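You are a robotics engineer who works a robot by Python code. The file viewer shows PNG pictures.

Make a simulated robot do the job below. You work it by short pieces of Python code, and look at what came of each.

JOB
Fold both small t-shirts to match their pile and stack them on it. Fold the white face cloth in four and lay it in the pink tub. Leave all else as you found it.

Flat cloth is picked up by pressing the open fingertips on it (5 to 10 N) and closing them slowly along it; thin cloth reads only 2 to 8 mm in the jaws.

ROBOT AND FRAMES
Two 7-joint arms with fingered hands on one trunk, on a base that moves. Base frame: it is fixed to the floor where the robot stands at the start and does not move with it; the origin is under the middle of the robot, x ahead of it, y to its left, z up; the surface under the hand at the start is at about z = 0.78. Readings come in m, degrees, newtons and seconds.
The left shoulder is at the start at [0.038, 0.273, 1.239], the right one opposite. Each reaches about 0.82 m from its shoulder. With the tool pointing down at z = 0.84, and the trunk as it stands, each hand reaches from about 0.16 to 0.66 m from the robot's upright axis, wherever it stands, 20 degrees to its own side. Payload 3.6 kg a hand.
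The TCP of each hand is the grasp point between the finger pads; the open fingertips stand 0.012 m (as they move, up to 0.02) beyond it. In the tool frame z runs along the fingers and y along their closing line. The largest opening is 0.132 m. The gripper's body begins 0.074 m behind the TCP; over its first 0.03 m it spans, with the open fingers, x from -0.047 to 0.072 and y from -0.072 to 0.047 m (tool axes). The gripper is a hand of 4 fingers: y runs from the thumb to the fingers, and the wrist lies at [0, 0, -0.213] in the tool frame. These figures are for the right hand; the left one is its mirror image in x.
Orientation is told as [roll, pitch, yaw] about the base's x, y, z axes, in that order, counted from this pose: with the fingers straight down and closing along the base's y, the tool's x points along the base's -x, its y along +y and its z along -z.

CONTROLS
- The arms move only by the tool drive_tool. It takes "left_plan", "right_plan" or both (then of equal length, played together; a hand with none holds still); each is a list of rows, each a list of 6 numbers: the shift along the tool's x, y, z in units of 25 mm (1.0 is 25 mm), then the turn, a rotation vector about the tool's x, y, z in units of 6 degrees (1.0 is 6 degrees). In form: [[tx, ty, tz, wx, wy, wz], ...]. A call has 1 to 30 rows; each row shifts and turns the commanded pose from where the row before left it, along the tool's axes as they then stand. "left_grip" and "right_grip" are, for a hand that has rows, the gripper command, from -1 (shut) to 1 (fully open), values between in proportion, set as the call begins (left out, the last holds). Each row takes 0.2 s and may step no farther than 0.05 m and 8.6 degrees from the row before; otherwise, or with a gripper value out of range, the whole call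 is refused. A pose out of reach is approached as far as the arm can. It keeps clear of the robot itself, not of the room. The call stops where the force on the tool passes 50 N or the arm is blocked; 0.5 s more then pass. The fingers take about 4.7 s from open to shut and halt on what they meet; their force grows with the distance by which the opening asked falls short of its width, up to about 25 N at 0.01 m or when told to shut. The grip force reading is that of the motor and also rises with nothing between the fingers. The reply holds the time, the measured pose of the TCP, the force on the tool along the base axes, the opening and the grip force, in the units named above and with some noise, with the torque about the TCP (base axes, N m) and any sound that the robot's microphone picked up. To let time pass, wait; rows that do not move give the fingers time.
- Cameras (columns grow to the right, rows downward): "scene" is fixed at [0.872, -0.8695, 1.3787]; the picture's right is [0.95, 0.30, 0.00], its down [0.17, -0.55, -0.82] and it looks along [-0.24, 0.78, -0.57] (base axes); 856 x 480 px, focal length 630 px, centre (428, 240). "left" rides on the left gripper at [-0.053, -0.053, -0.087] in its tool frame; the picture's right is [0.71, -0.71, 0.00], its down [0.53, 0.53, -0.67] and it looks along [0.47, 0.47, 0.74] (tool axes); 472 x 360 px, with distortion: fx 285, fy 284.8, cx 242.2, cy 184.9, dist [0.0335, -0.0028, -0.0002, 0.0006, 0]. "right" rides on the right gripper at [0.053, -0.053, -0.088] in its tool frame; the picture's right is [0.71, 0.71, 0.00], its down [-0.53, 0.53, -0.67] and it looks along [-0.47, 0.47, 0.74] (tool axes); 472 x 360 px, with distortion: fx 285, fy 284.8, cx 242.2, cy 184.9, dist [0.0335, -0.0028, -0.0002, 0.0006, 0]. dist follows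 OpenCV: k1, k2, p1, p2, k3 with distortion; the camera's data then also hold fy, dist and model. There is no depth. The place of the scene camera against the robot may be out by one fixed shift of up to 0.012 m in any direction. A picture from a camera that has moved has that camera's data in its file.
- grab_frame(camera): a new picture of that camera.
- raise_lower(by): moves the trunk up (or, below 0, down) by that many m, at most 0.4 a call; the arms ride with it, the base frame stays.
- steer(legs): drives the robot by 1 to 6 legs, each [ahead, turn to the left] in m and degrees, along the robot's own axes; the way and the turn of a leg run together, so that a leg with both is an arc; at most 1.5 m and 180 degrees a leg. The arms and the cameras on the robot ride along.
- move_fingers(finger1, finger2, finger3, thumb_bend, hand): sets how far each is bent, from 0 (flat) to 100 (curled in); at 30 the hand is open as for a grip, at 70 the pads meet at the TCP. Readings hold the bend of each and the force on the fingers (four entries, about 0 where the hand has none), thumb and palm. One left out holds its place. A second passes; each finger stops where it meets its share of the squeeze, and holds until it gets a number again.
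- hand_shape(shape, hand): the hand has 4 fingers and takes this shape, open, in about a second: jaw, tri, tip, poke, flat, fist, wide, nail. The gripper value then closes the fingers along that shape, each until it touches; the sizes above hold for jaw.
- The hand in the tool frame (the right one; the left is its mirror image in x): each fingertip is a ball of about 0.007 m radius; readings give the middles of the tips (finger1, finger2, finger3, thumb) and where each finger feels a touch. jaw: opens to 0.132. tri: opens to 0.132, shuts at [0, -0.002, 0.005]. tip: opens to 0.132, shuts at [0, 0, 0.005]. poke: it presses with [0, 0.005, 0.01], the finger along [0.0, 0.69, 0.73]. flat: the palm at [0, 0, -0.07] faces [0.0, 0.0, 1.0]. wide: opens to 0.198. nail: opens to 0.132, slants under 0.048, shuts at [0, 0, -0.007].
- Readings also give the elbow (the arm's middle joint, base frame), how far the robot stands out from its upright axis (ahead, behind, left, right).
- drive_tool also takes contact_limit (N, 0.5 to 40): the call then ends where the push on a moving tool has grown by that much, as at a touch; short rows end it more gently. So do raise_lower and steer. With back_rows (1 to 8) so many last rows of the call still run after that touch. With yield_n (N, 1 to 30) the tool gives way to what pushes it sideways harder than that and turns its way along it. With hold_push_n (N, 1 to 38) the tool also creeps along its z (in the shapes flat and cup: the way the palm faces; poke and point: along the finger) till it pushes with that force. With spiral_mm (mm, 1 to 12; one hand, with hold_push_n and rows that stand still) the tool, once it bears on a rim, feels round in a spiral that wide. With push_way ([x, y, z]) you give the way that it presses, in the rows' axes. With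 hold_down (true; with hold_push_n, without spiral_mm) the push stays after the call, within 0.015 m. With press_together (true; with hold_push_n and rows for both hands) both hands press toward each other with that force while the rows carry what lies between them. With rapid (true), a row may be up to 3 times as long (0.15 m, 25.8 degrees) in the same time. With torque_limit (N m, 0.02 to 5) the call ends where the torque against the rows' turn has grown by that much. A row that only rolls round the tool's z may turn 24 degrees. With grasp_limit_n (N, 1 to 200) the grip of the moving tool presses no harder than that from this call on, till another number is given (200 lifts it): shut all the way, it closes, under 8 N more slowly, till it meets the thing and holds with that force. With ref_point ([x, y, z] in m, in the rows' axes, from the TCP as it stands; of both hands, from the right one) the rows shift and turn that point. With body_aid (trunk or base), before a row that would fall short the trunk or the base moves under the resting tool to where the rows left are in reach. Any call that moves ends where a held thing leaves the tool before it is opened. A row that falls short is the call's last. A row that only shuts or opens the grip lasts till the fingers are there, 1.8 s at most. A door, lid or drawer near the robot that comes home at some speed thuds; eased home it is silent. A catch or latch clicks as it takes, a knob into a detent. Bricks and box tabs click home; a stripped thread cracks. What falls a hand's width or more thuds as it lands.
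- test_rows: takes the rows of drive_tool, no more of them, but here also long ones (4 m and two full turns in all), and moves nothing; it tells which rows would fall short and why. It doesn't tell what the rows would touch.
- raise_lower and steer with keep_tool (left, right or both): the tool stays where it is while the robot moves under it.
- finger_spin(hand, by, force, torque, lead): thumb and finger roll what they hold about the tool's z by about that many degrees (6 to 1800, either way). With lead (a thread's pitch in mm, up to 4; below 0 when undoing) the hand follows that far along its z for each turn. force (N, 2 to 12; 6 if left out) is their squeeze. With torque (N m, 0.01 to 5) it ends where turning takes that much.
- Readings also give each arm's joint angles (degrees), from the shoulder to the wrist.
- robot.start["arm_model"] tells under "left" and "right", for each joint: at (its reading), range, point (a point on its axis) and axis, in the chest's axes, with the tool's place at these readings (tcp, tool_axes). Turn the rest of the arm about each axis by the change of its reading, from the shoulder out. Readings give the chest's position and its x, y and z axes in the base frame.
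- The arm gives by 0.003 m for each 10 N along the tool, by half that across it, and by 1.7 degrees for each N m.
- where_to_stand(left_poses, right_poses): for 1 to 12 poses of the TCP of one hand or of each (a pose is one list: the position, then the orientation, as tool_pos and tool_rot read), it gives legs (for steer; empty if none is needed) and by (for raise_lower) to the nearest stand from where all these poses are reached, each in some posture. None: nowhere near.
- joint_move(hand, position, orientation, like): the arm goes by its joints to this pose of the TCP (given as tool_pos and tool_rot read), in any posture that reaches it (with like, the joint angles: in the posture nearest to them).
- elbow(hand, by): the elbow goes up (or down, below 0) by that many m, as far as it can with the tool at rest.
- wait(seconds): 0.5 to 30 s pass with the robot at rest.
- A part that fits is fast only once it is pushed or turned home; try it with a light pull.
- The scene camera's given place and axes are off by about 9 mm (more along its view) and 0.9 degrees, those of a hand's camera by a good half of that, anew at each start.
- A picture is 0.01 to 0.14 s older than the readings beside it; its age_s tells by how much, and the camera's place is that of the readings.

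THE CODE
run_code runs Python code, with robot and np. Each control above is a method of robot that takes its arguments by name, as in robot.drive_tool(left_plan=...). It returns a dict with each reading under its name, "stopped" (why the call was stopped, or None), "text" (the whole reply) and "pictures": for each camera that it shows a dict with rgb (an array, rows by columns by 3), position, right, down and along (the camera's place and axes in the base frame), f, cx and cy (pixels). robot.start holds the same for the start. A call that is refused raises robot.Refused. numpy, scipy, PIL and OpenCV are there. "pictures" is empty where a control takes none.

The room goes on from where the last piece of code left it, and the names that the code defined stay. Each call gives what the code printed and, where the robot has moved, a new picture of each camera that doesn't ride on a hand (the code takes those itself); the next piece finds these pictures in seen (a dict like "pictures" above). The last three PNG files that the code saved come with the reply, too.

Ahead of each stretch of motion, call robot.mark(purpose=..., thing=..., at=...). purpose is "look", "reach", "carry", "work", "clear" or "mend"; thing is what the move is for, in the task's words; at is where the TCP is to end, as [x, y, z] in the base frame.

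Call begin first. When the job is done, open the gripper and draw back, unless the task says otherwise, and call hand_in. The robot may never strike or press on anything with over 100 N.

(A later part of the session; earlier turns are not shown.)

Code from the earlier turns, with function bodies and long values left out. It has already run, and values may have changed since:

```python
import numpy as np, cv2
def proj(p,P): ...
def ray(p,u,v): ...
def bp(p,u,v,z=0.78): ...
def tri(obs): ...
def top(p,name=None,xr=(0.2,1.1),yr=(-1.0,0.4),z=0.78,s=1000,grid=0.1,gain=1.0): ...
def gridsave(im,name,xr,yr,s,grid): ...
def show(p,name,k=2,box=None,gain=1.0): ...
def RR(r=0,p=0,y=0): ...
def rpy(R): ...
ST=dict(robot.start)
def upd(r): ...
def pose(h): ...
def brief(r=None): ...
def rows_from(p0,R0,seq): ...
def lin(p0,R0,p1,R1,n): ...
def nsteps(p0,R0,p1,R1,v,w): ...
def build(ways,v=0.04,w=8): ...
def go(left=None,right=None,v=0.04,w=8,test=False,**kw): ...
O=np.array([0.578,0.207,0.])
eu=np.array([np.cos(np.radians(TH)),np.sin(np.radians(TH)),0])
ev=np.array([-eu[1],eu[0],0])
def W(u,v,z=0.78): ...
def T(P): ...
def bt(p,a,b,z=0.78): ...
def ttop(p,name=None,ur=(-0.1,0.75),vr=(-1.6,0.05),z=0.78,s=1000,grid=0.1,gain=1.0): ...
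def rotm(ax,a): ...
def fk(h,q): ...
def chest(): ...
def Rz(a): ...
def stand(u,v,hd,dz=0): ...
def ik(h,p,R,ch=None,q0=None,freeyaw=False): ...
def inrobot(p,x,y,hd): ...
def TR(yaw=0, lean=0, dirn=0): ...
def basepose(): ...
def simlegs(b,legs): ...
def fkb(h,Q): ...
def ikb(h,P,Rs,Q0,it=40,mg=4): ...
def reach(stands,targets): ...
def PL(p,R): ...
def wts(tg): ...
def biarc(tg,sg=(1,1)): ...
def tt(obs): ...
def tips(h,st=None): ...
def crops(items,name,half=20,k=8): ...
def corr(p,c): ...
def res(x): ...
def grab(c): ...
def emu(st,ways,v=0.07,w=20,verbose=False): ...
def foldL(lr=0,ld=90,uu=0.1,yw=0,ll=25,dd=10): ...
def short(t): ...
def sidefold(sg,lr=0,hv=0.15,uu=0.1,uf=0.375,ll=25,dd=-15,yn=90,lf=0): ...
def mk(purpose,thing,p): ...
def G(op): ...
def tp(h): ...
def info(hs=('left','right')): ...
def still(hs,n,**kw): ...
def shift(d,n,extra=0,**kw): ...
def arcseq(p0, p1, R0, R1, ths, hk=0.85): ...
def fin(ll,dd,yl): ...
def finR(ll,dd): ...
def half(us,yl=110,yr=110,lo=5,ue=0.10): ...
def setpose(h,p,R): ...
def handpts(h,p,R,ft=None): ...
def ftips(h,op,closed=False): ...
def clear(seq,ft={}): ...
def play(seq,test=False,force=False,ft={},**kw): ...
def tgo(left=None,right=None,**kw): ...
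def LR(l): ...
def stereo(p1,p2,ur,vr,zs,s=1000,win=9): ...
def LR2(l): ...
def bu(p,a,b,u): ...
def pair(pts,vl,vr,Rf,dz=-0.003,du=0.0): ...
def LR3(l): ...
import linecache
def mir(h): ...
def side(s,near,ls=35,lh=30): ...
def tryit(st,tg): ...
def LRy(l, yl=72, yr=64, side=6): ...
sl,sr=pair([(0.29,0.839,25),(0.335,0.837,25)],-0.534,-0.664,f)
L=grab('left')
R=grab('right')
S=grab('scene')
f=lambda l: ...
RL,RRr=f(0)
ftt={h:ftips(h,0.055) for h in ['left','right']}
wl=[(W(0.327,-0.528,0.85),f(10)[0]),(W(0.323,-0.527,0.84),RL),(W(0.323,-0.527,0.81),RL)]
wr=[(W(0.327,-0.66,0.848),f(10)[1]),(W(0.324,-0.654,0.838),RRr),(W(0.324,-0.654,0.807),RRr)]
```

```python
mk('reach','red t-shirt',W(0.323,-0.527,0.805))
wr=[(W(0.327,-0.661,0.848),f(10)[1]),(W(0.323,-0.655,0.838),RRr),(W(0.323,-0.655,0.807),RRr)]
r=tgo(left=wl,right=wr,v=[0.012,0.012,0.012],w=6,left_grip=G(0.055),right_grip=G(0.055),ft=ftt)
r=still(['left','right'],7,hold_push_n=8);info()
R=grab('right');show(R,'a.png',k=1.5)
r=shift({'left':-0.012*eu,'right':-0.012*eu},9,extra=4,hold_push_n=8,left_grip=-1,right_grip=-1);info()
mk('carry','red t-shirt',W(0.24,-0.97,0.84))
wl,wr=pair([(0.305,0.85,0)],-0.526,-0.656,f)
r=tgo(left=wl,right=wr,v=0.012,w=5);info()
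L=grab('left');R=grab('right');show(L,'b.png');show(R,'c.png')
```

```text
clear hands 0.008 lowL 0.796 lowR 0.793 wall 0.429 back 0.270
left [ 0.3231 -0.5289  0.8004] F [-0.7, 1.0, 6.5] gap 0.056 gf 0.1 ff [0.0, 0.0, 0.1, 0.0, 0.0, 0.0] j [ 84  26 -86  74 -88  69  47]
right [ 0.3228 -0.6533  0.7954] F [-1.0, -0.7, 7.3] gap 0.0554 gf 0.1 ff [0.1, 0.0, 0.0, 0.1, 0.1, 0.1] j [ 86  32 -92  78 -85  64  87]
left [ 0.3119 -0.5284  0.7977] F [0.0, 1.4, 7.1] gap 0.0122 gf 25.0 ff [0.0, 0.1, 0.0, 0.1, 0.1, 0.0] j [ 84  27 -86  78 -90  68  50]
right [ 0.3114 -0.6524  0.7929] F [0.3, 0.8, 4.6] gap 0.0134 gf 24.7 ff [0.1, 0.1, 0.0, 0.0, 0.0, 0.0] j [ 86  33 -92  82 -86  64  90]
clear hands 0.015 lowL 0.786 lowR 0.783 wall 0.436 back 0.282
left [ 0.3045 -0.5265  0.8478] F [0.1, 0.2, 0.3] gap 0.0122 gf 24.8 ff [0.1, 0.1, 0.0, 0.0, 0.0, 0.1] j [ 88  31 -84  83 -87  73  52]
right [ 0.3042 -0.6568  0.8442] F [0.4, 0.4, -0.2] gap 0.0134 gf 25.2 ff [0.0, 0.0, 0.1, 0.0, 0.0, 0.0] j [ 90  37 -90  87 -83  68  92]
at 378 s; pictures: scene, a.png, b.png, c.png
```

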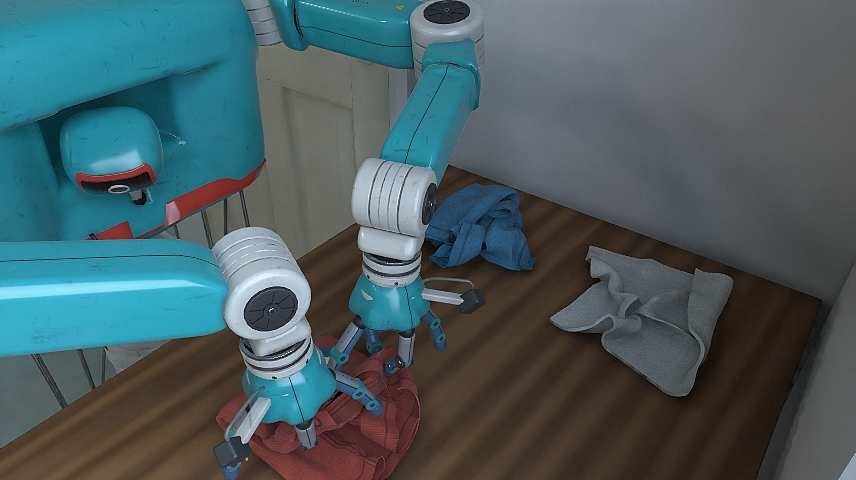

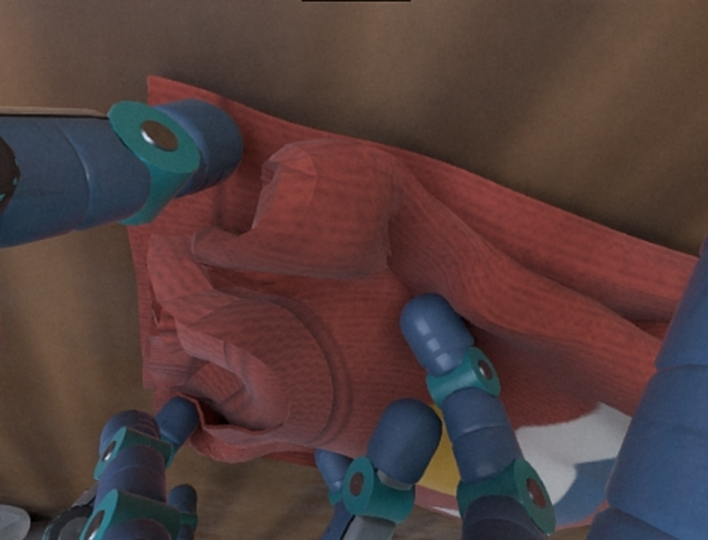

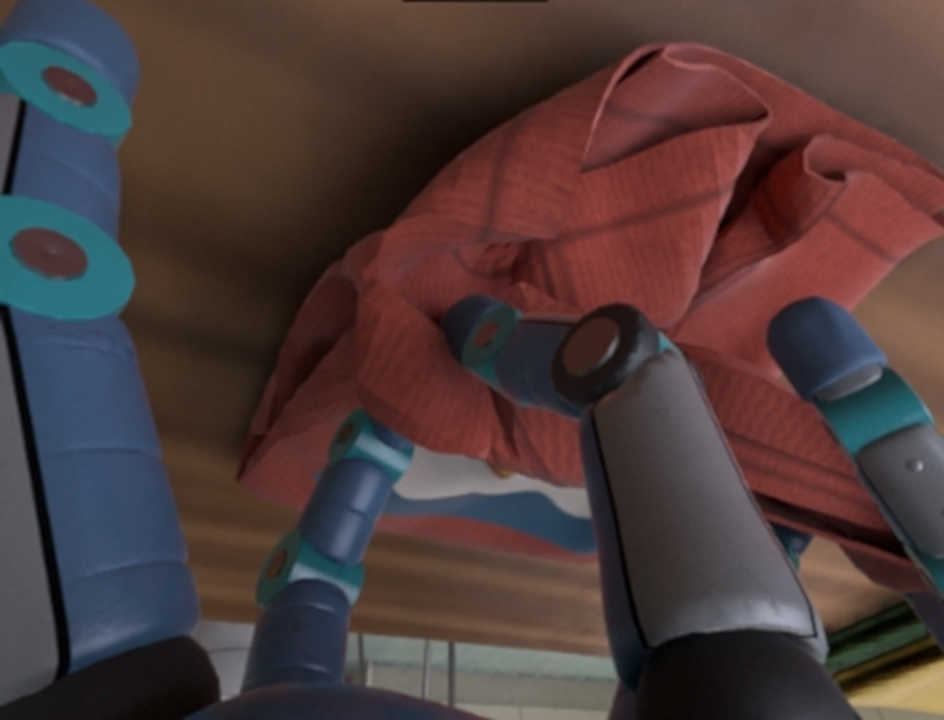

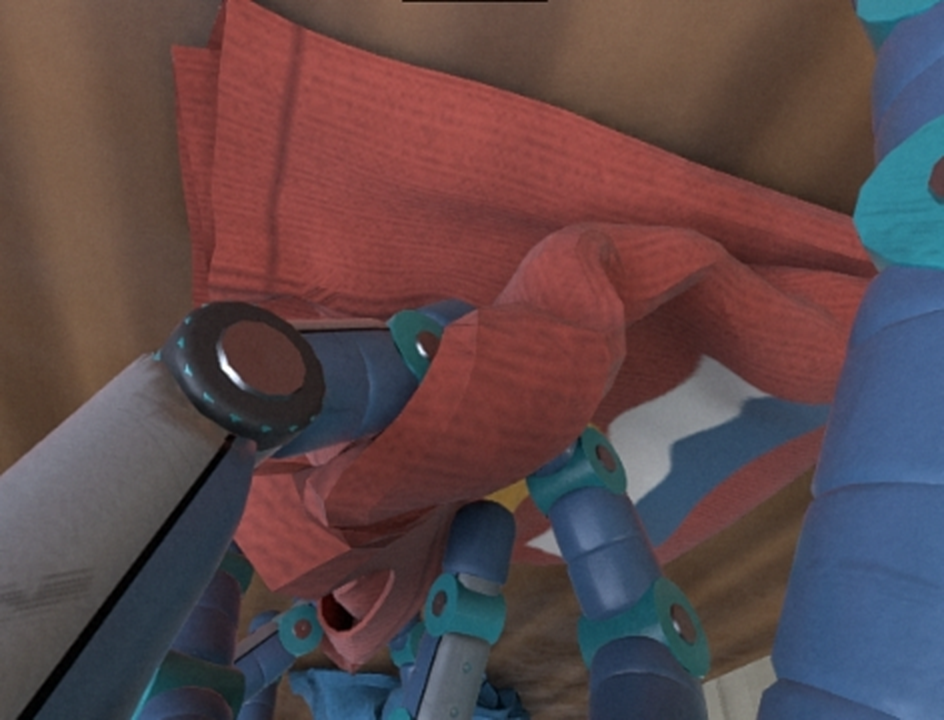

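```python
mk('mend','red t-shirt',W(0.312,-0.654,0.80))
r=tgo(left=[(W(0.318,-0.526,0.806),None)],right=[(W(0.318,-0.655,0.808),None)],v=0.012)
r=tgo(right=[(W(0.319,-0.656,0.82),None),(W(0.316,-0.657,0.84),None)],v=0.005,right_grip=G(0.055),ft={'right':ftips('right',0.055)});info()
L=grab('left');R=grab('right');show(R,'c.png')
ttop(R,'b.png',ur=(0.15,0.42),vr=(-0.73,-0.45),z=0.803,s=3200,gain=1.3,grid=0.025)
S=grab('scene');show(S,'a.png',k=5,box=(190,300,470,480),gain=1.5)
```

```text
clear hands 0.028 lowL 0.787 lowR 0.790 wall 0.437 back 0.275
clear hands 0.019 lowL 0.787 lowR 0.795 wall 0.437 back 0.275
left [ 0.3177 -0.526   0.806 ] F [-0.2, 0.1, 2.2] gap 0.0122 gf 25.3 ff [0.0, 0.1, 0.0, 0.1, 0.0, 0.0] j [ 85  27 -86  76 -89  70  48]
right [ 0.3159 -0.6568  0.8403] F [0.3, 0.4, 0.0] gap 0.0547 gf 0.0 ff [0.1, 0.0, 0.1, 0.0, 0.0, 0.0] j [ 90  35 -90  83 -83  68  90]
at 383 s; pictures: scene, c.png, b.png, a.png
```

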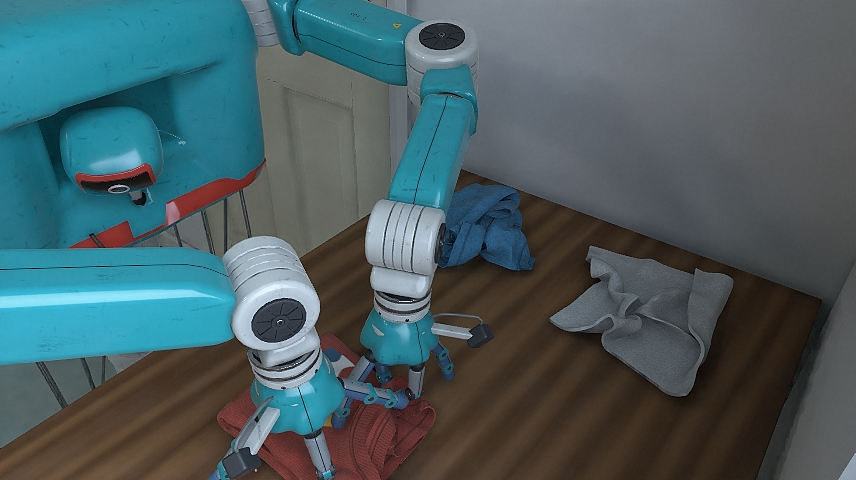

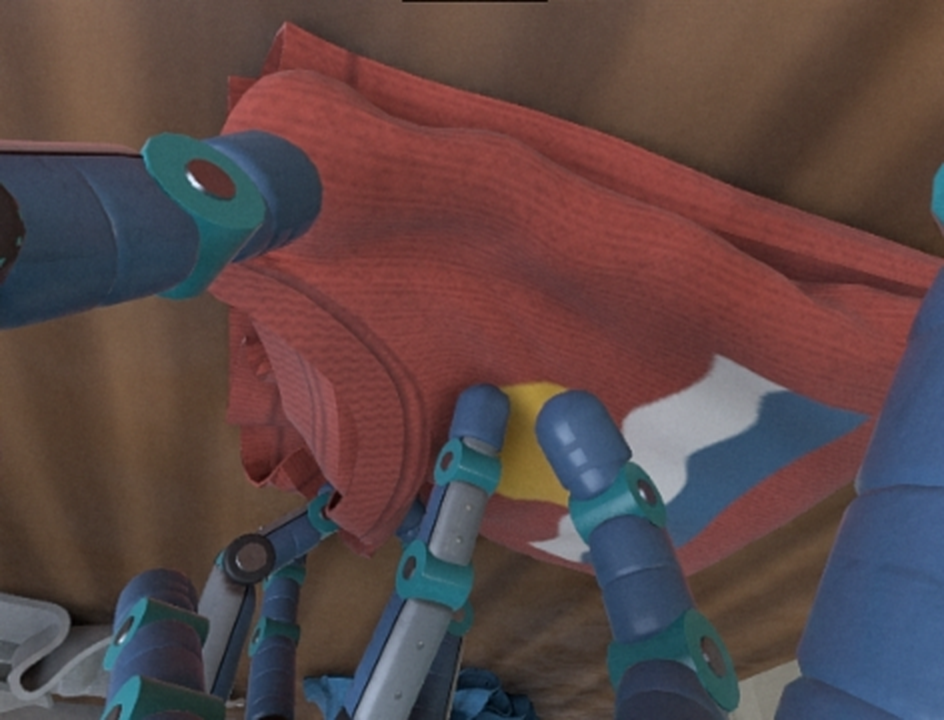

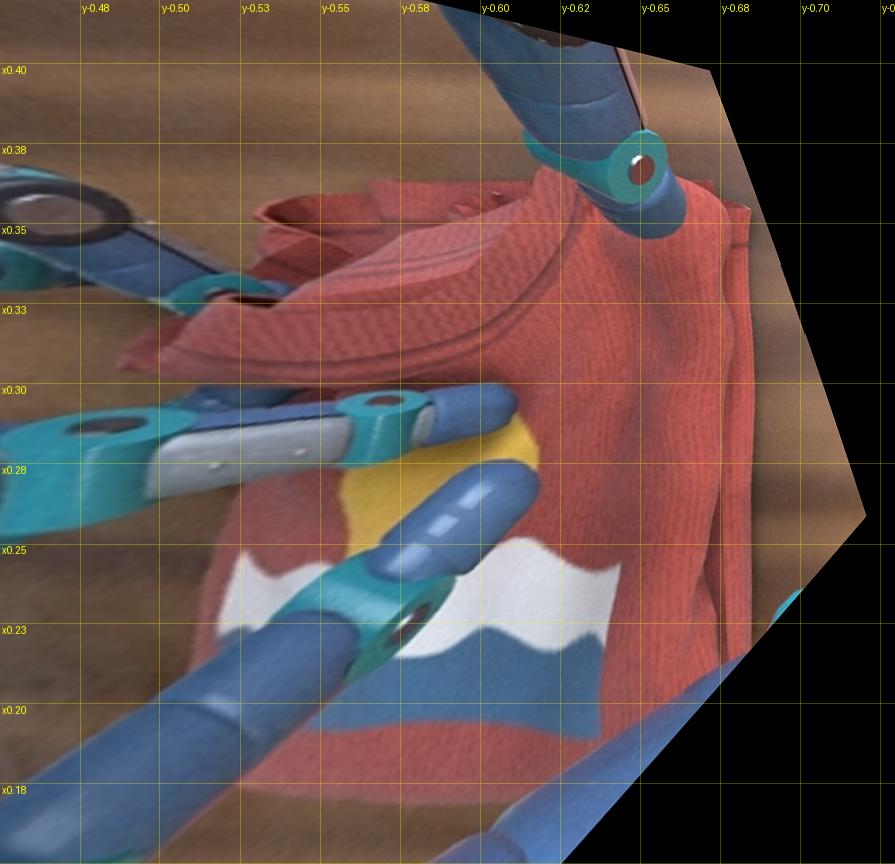

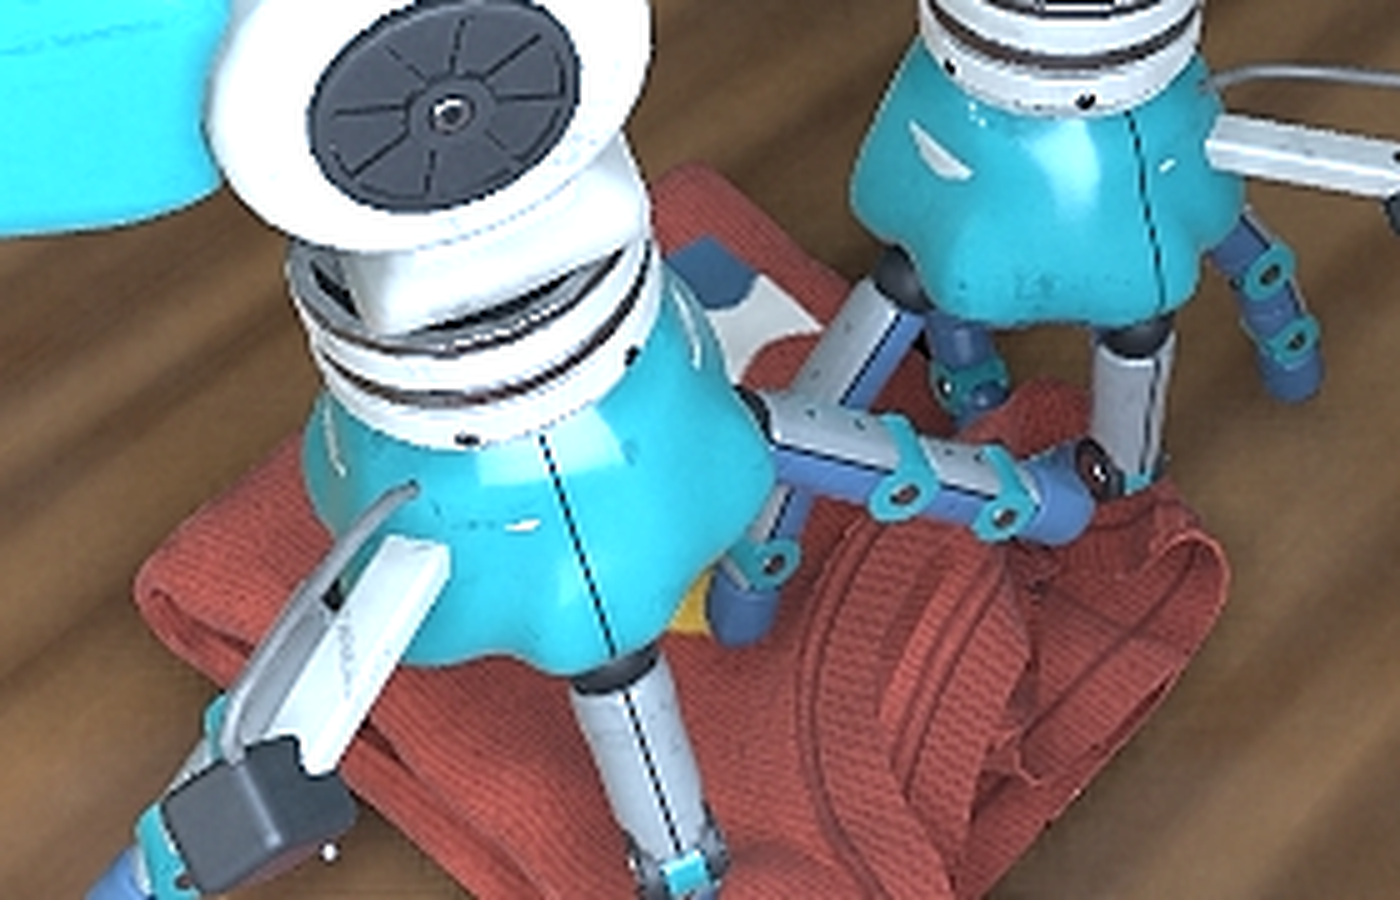

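```python
RRr=LRy(-2,73,69,5)[1]
r=tgo(right=[(W(0.315,-0.652,0.803),RRr)],v=0.012,ft={'right':ftips('right',0.055)})
r=still(['right'],7,hold_push_n=9);info(['right'])
R=grab('right');show(R,'a.png',k=1.5)
r=shift({'right':-0.004*eu},9,extra=4,hold_push_n=9,right_grip=-1);info()
mk('carry','red t-shirt',W(0.24,-0.97,0.84))
f=lambda l:LRy(l,73,68,6)
wl,wr=pair([(0.305,0.85,0)],-0.526,-0.654,f)
r=tgo(left=wl,right=wr,v=0.012,w=5);info()
L=grab('left');R=grab('right');show(L,'b.png');show(R,'c.png')
```

```text
clear hands 0.015 lowL 0.787 lowR 0.788 wall 0.436 back 0.275
right [ 0.3153 -0.652   0.7969] F [-0.4, -1.1, 8.9] gap 0.055 gf 0.0 ff [0.0, 0.0, 0.0, 0.1, 0.1, 0.1] j [ 86  31 -91  78 -84  67  83]
left [ 0.3174 -0.5259  0.8061] F [-0.2, 0.0, 2.2] gap 0.0122 gf 24.5 ff [0.0, 0.0, 0.0, 0.0, 0.1, 0.0] j [ 85  27 -86  76 -89  70  48]
right [ 0.3119 -0.6506  0.7927] F [2.7, -0.7, 9.0] gap 0.0163 gf 24.6 ff [0.4, 0.0, 0.1, 0.1, 0.0, 0.0] j [ 86  31 -91  78 -84  66  83]
clear hands 0.017 lowL 0.790 lowR 0.779 wall 0.436 back 0.276
left [ 0.3054 -0.5262  0.8495] F [-0.2, 0.3, 0.0] gap 0.0122 gf 25.0 ff [0.0, 0.1, 0.0, 0.1, 0.1, 0.1] j [ 88  31 -84  82 -87  73  51]
right [ 0.3038 -0.6541  0.8433] F [0.3, 0.3, -0.2] gap 0.0154 gf 25.2 ff [0.0, 0.0, 0.1, 0.0, 0.0, 0.0] j [ 90  36 -89  86 -83  69  88]
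at 394 s; pictures: scene, a.png, b.png, c.png
```

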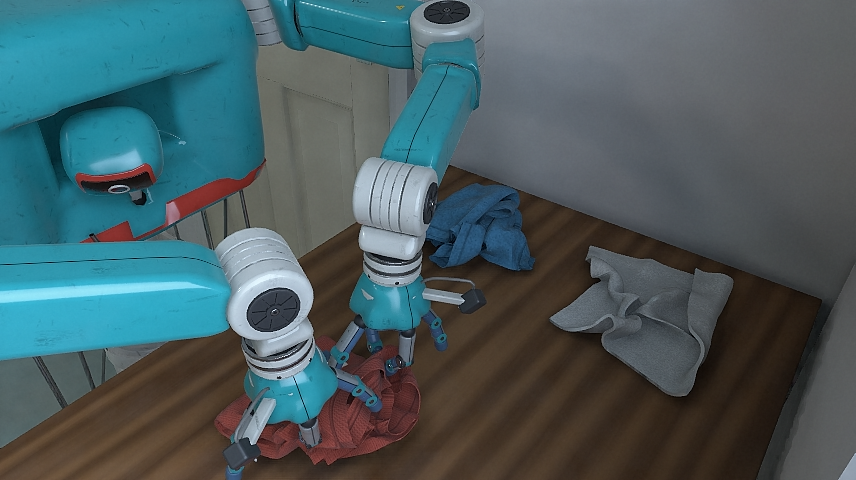

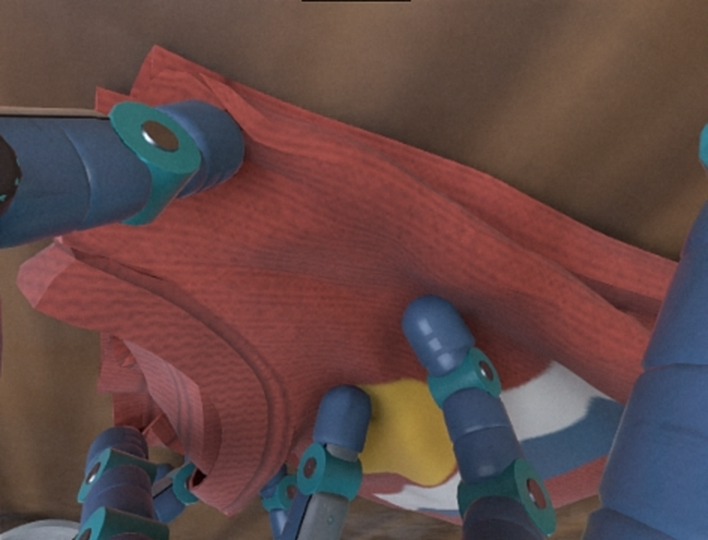

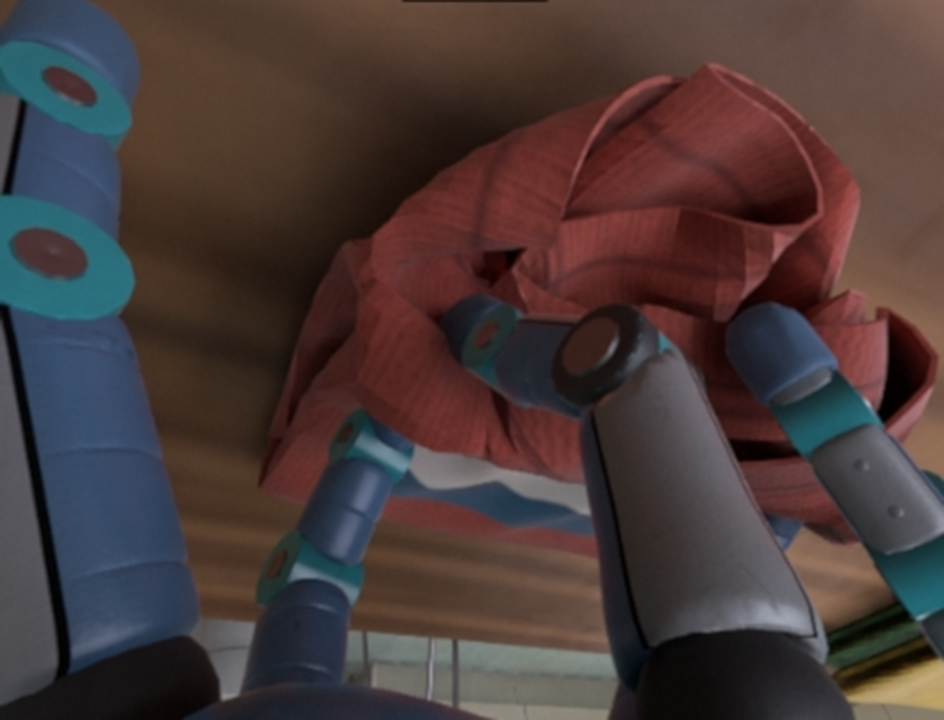

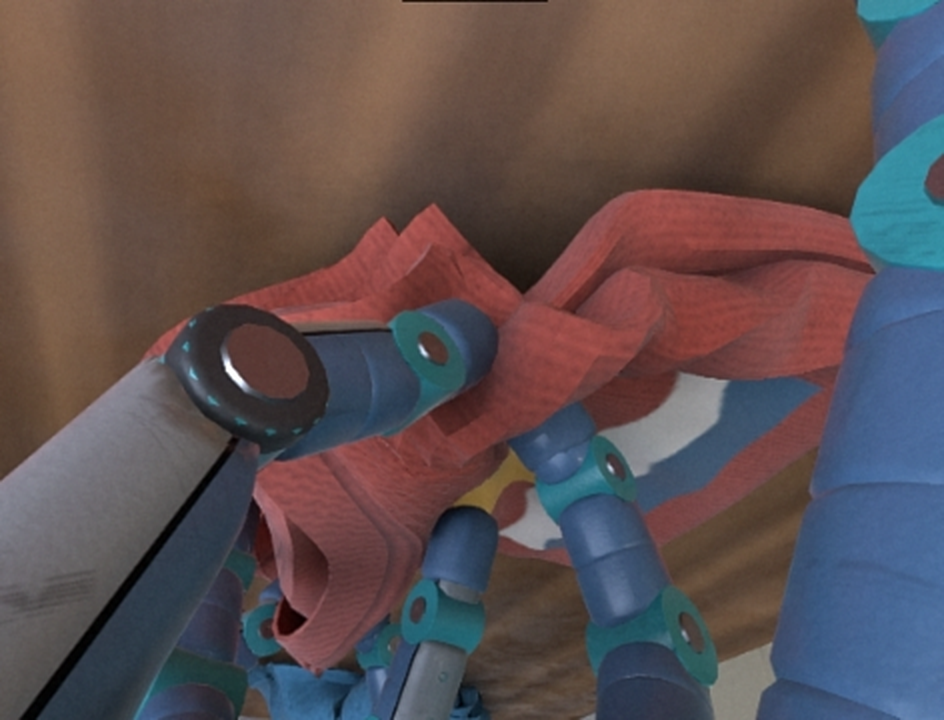

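```python
wl,wr=pair([(0.28,0.895,2),(0.245,0.945,4),(0.22,1.015,6)],-0.525,-0.656,f)
r=tgo(left=wl,right=wr,v=0.018,w=5);info()
S=grab('scene');show(S,'a.png',k=4,box=(90,160,480,480),gain=1.5)
print(ST['stands out'],basepose())
for st in [(-0.22,-0.90,-12),(-0.22,-0.95,-8),(-0.24,-1.03,0),(-0.2,-0.85,-15)]:
    wl,wr=pair([(0.10,1.02,6),(0.085,0.97,6),(0.14,0.91,4),(0.215,0.84,0),(0.215,0.9,0)],-0.97,-1.10,f)
    print(st,short(emu(st+(-0.096,),dict(left=wl,right=wr))))
```

```text
clear hands 0.023 lowL 0.835 lowR 0.829 wall 0.435 back 0.289
left [ 0.2203 -0.5248  1.0148] F [0.2, 0.1, 0.1] gap 0.0122 gf 25.1 ff [0.0, 0.0, 0.1, 0.0, 0.1, 0.0] j [103  42 -74 108 -79  83  71]
right [ 0.2198 -0.6568  1.011 ] F [0.2, 0.9, -0.9] gap 0.0154 gf 25.5 ff [0.0, 0.0, 0.0, 0.1, 0.0, 0.0] j [106  50 -80 113 -76  77 106]
[0.49, 0.26, 0.41, 0.45] [-0.18433575 -0.56552275 -0.2       ]
(-0.22, -0.9, -12) (8 rows) every row is in reach
(-0.22, -0.95, -8) (8 rows) every row is in reach
(-0.24, -1.03, 0) (7 rows) every row is in reach
(-0.2, -0.85, -15) (8 rows) every row is in reach
at 398 s; pictures: scene, a.png
```

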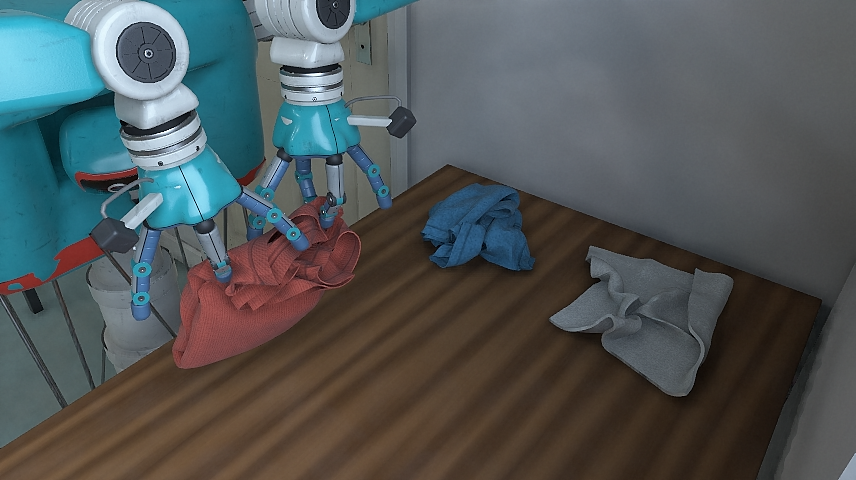

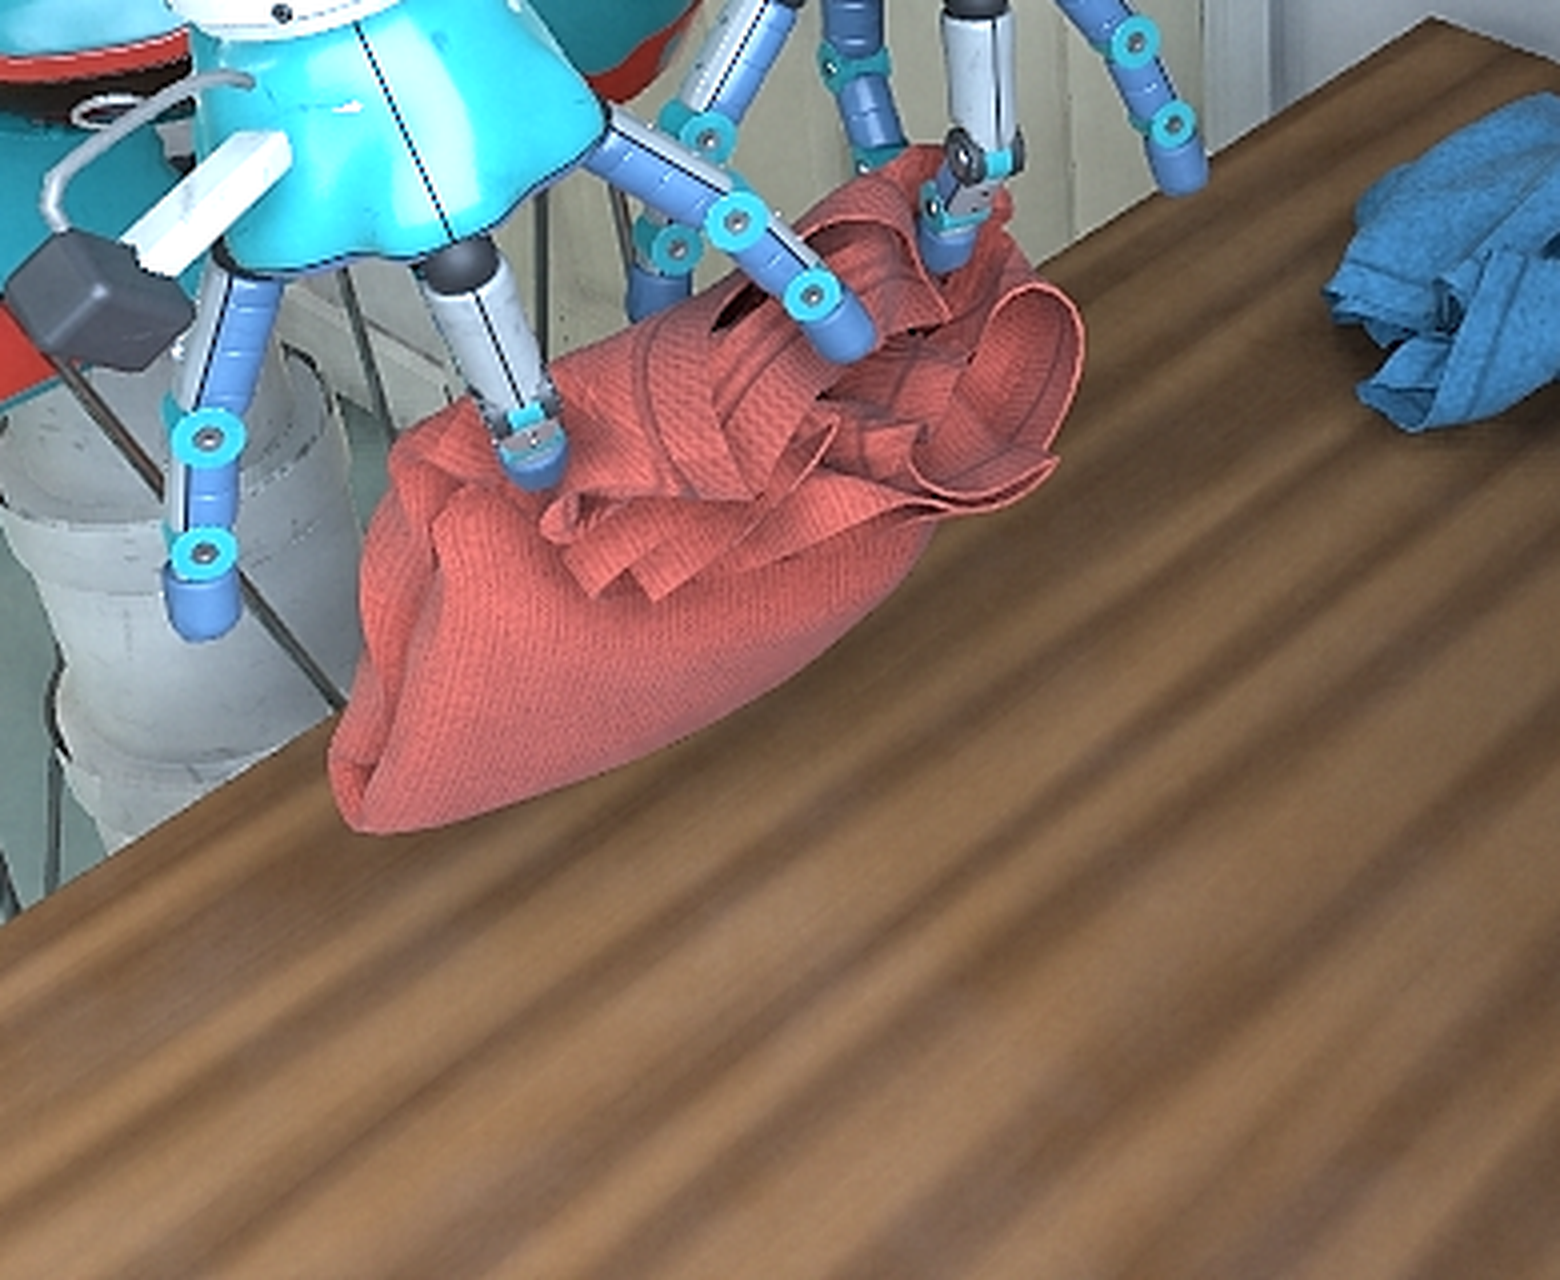

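```python
def bv(p,a,b,v):
    d=ray(p,a,b);o=np.array(p['position']);t=(v-(o-O)@ev)/(d@ev);return T(o+t*d).round(3)
print('fold end R',bv(S,177.5,367.5,-0.675))
legs=[[-0.115,-25],[0.04,-50],[0.215,0],[0.11,61]]
b=basepose()
for i in range(1,5): print(simlegs(b,[[d*1.05,a] for d,a in legs[:i]]).round(3))
r=upd(robot.steer(legs=legs));print(r['stopped'],basepose());info()
L=grab('left');R=grab('right');show(L,'a.png');show(R,'b.png')
```

```text
fold end R [ 0.107 -0.675  0.833]
[ -0.301  -0.539 -25.2  ]
[ -0.275  -0.57  -75.2  ]
[ -0.217  -0.789 -75.2  ]
[ -0.139  -0.866 -14.2  ]
stopped in leg 4: the robot was blocked (the scanner: something stands in the base's way); the commanded pose is now the measured one [ -0.14803079  -0.87113527 -17.5       ]
left [ 0.2538 -0.9444  1.0146] F [0.1, 0.4, 0.1] gap 0.0112 gf 25.2 ff [0.1, 0.0, 0.1, 0.0, 0.0, 0.0] j [103  42 -74 108 -79  83  71]
right [ 0.2136 -1.0702  1.0111] F [-0.2, 0.5, -0.8] gap 0.0109 gf 25.2 ff [0.0, 0.1, 0.0, 0.1, 0.0, 0.0] j [106  50 -80 112 -76  77 106]
at 411 s; pictures: scene, a.png, b.png
```

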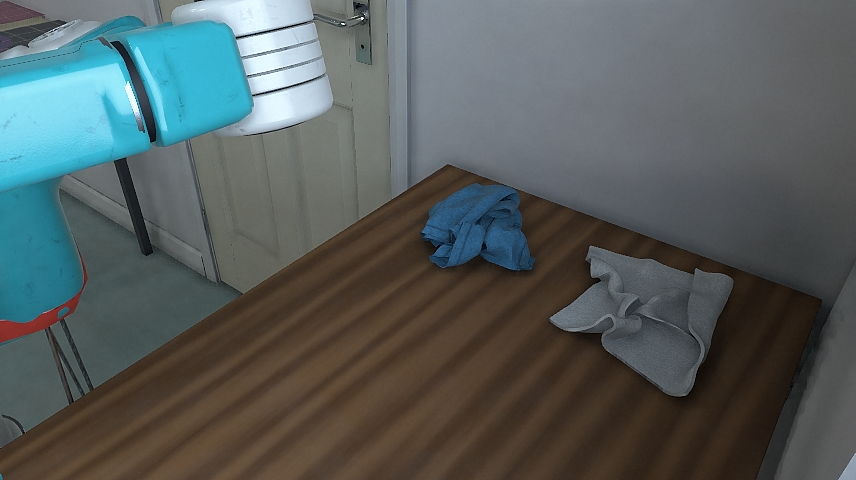

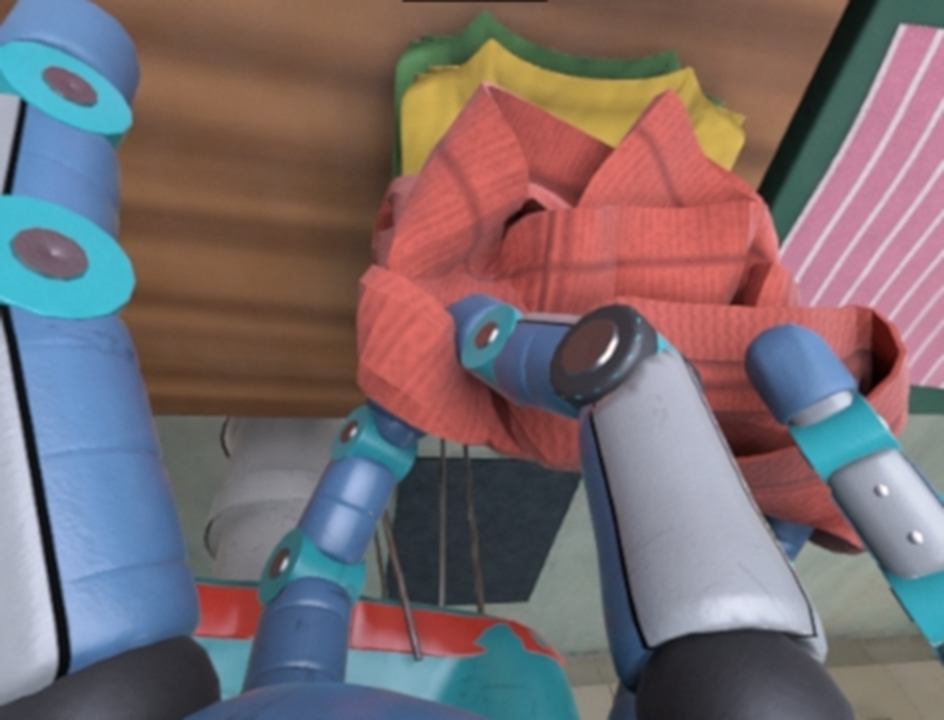

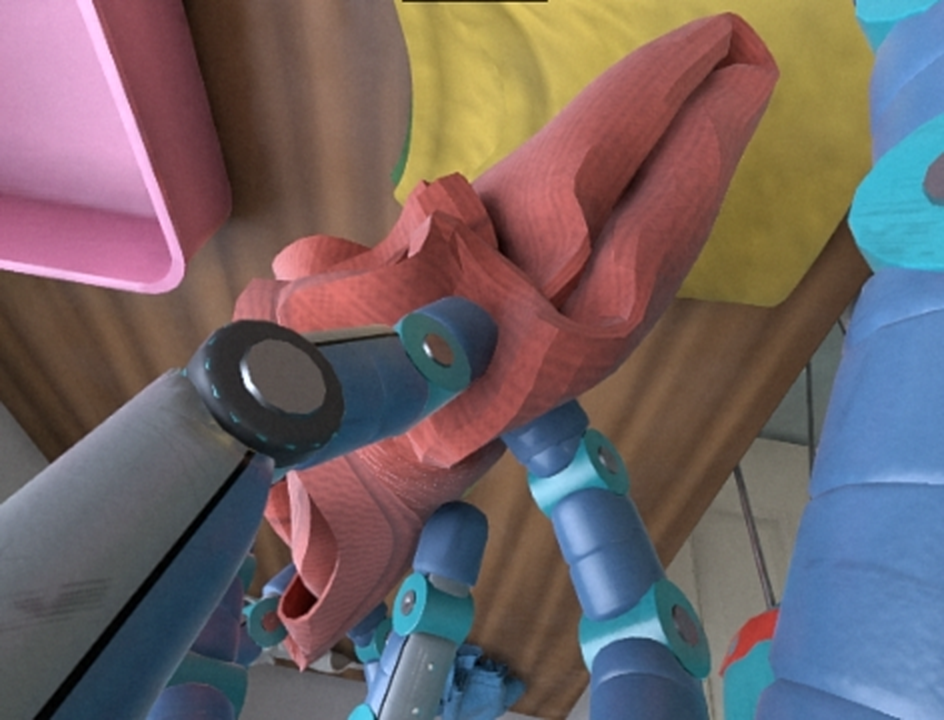

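```python
p0,R0=W(0.2198,-0.6568,1.011),f(6)[1];p1,R1=pose('right')
M=R1@R0.T
S2=dict(S);S2['position']=p1+M@(np.array(S['position'])-p0)
for k in ['right','down','along']: S2[k]=M@np.array(S[k])
X,e=tri([(S2,177.5,365),(R,755/2,35/2)]);print(T(X).round(3),e,'in old frame',T(p0+M.T@(X-p1)).round(3))
ttop(R,'b.png',ur=(-0.05,0.45),vr=(-1.25,-0.85),z=0.81,s=2000,gain=1.2,grid=0.05)
ttop(L,'a.png',ur=(-0.05,0.45),vr=(-1.25,-0.85),z=0.81,s=2000,gain=1.2,grid=0.05)
wl,wr=pair([(0.16,1.02,6),(0.15,0.97,6),(0.18,0.91,4),(0.215,0.84,0),(0.215,0.9,0)],-0.97,-1.10,f)
go(left=wl,right=wr,test=True)
```

```text
[ 0.152 -1.096  0.898] [array([ 0.8, -0.3]), array([ 1.5, -1.1])] in old frame [ 0.169 -0.7    0.898]
clear hands 0.022 lowL 0.821 lowR 0.818 wall 0.852 back 0.349
every row is in reach
left fingertips at the last pose, as now bent (base frame): [[0.487, -0.718, 0.888], [0.433, -0.771, 0.898], [0.396, -0.837, 0.903], [0.444, -0.779, 0.896]]
right fingertips at the last pose, as now bent (base frame): [[0.345, -0.954, 0.886], [0.382, -0.886, 0.895], [0.446, -0.843, 0.9], [0.393, -0.896, 0.894]]
at 411 s; pictures: scene, b.png, a.png
```

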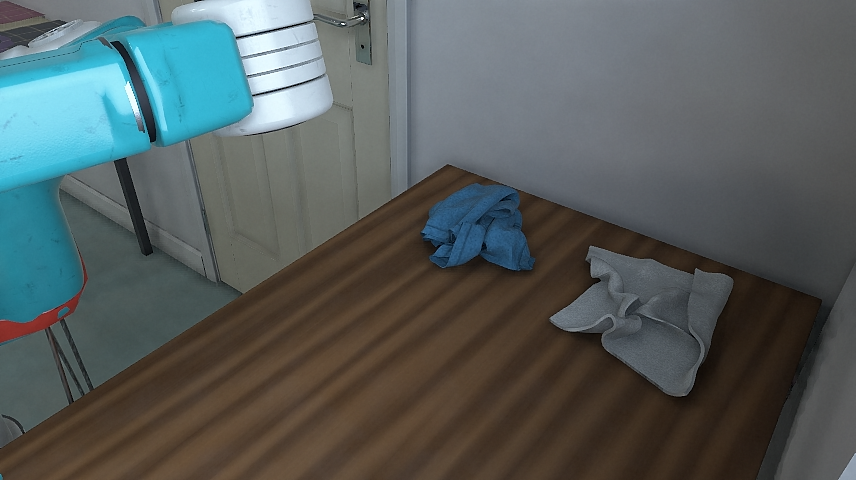

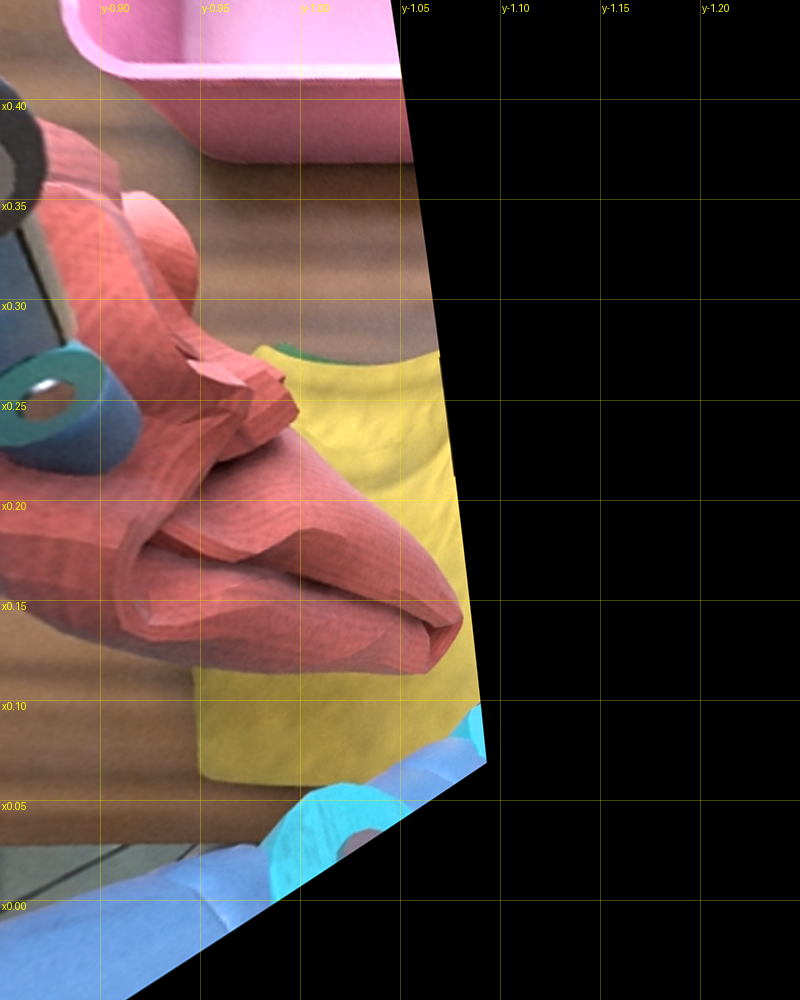

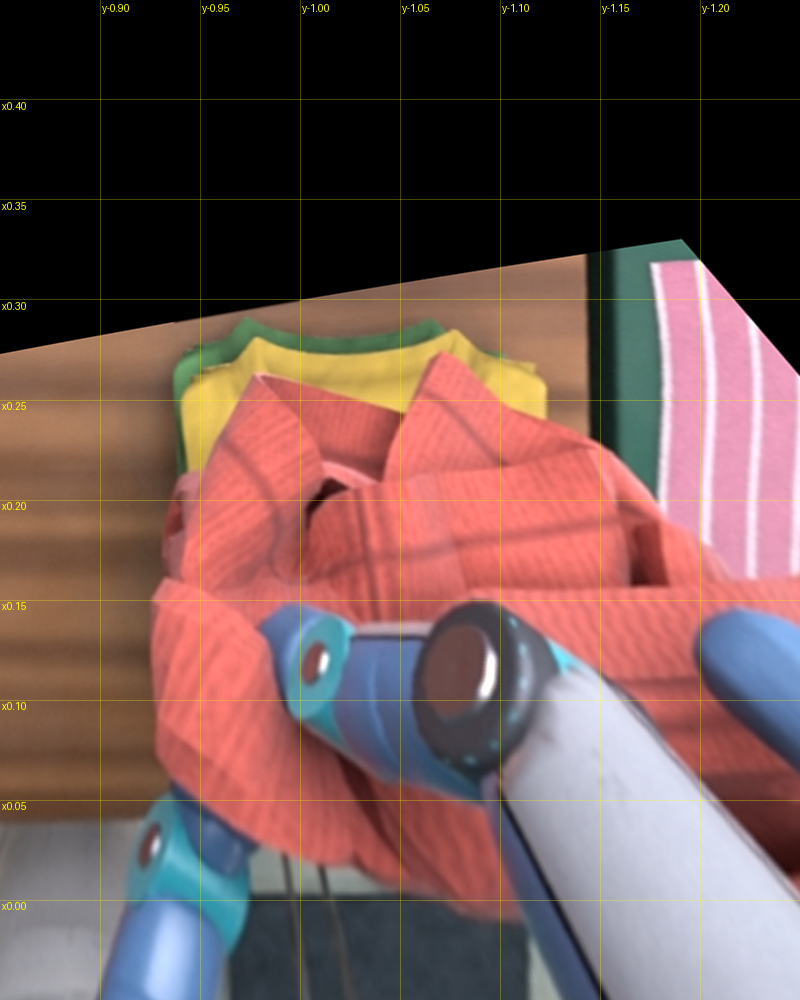

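```python
mk('carry','red t-shirt',W(0.213,-0.968,0.835))
wl,wr=pair([(0.16,0.99,6),(0.122,0.945,6)],-0.966,-1.097,f)
r=tgo(left=wl,right=wr,v=[0.02,0.014],w=4);info()
L=grab('left');R=grab('right');show(L,'a.png');show(R,'b.png')
ttop(R,'c.png',ur=(-0.05,0.3),vr=(-1.2,-0.88),z=0.815,s=3000,gain=1.2,grid=0.025)
```

```text
clear hands 0.023 lowL 0.928 lowR 0.920 wall 0.850 back 0.344
left [ 0.1223 -0.9658  0.9451] F [0.0, -0.1, 0.3] gap 0.0112 gf 25.1 ff [0.0, 0.0, 0.0, 0.0, 0.0, 0.0] j [106  27 -80 122 -88  77 118]
right [ 0.1219 -1.0965  0.9419] F [0.3, 0.5, -0.2] gap 0.0109 gf 24.6 ff [0.0, 0.0, 0.0, 0.0, 0.0, 0.0] j [ 96  60 -82 135 -86  71 100]
at 414 s; pictures: scene, a.png, b.png, c.png
```

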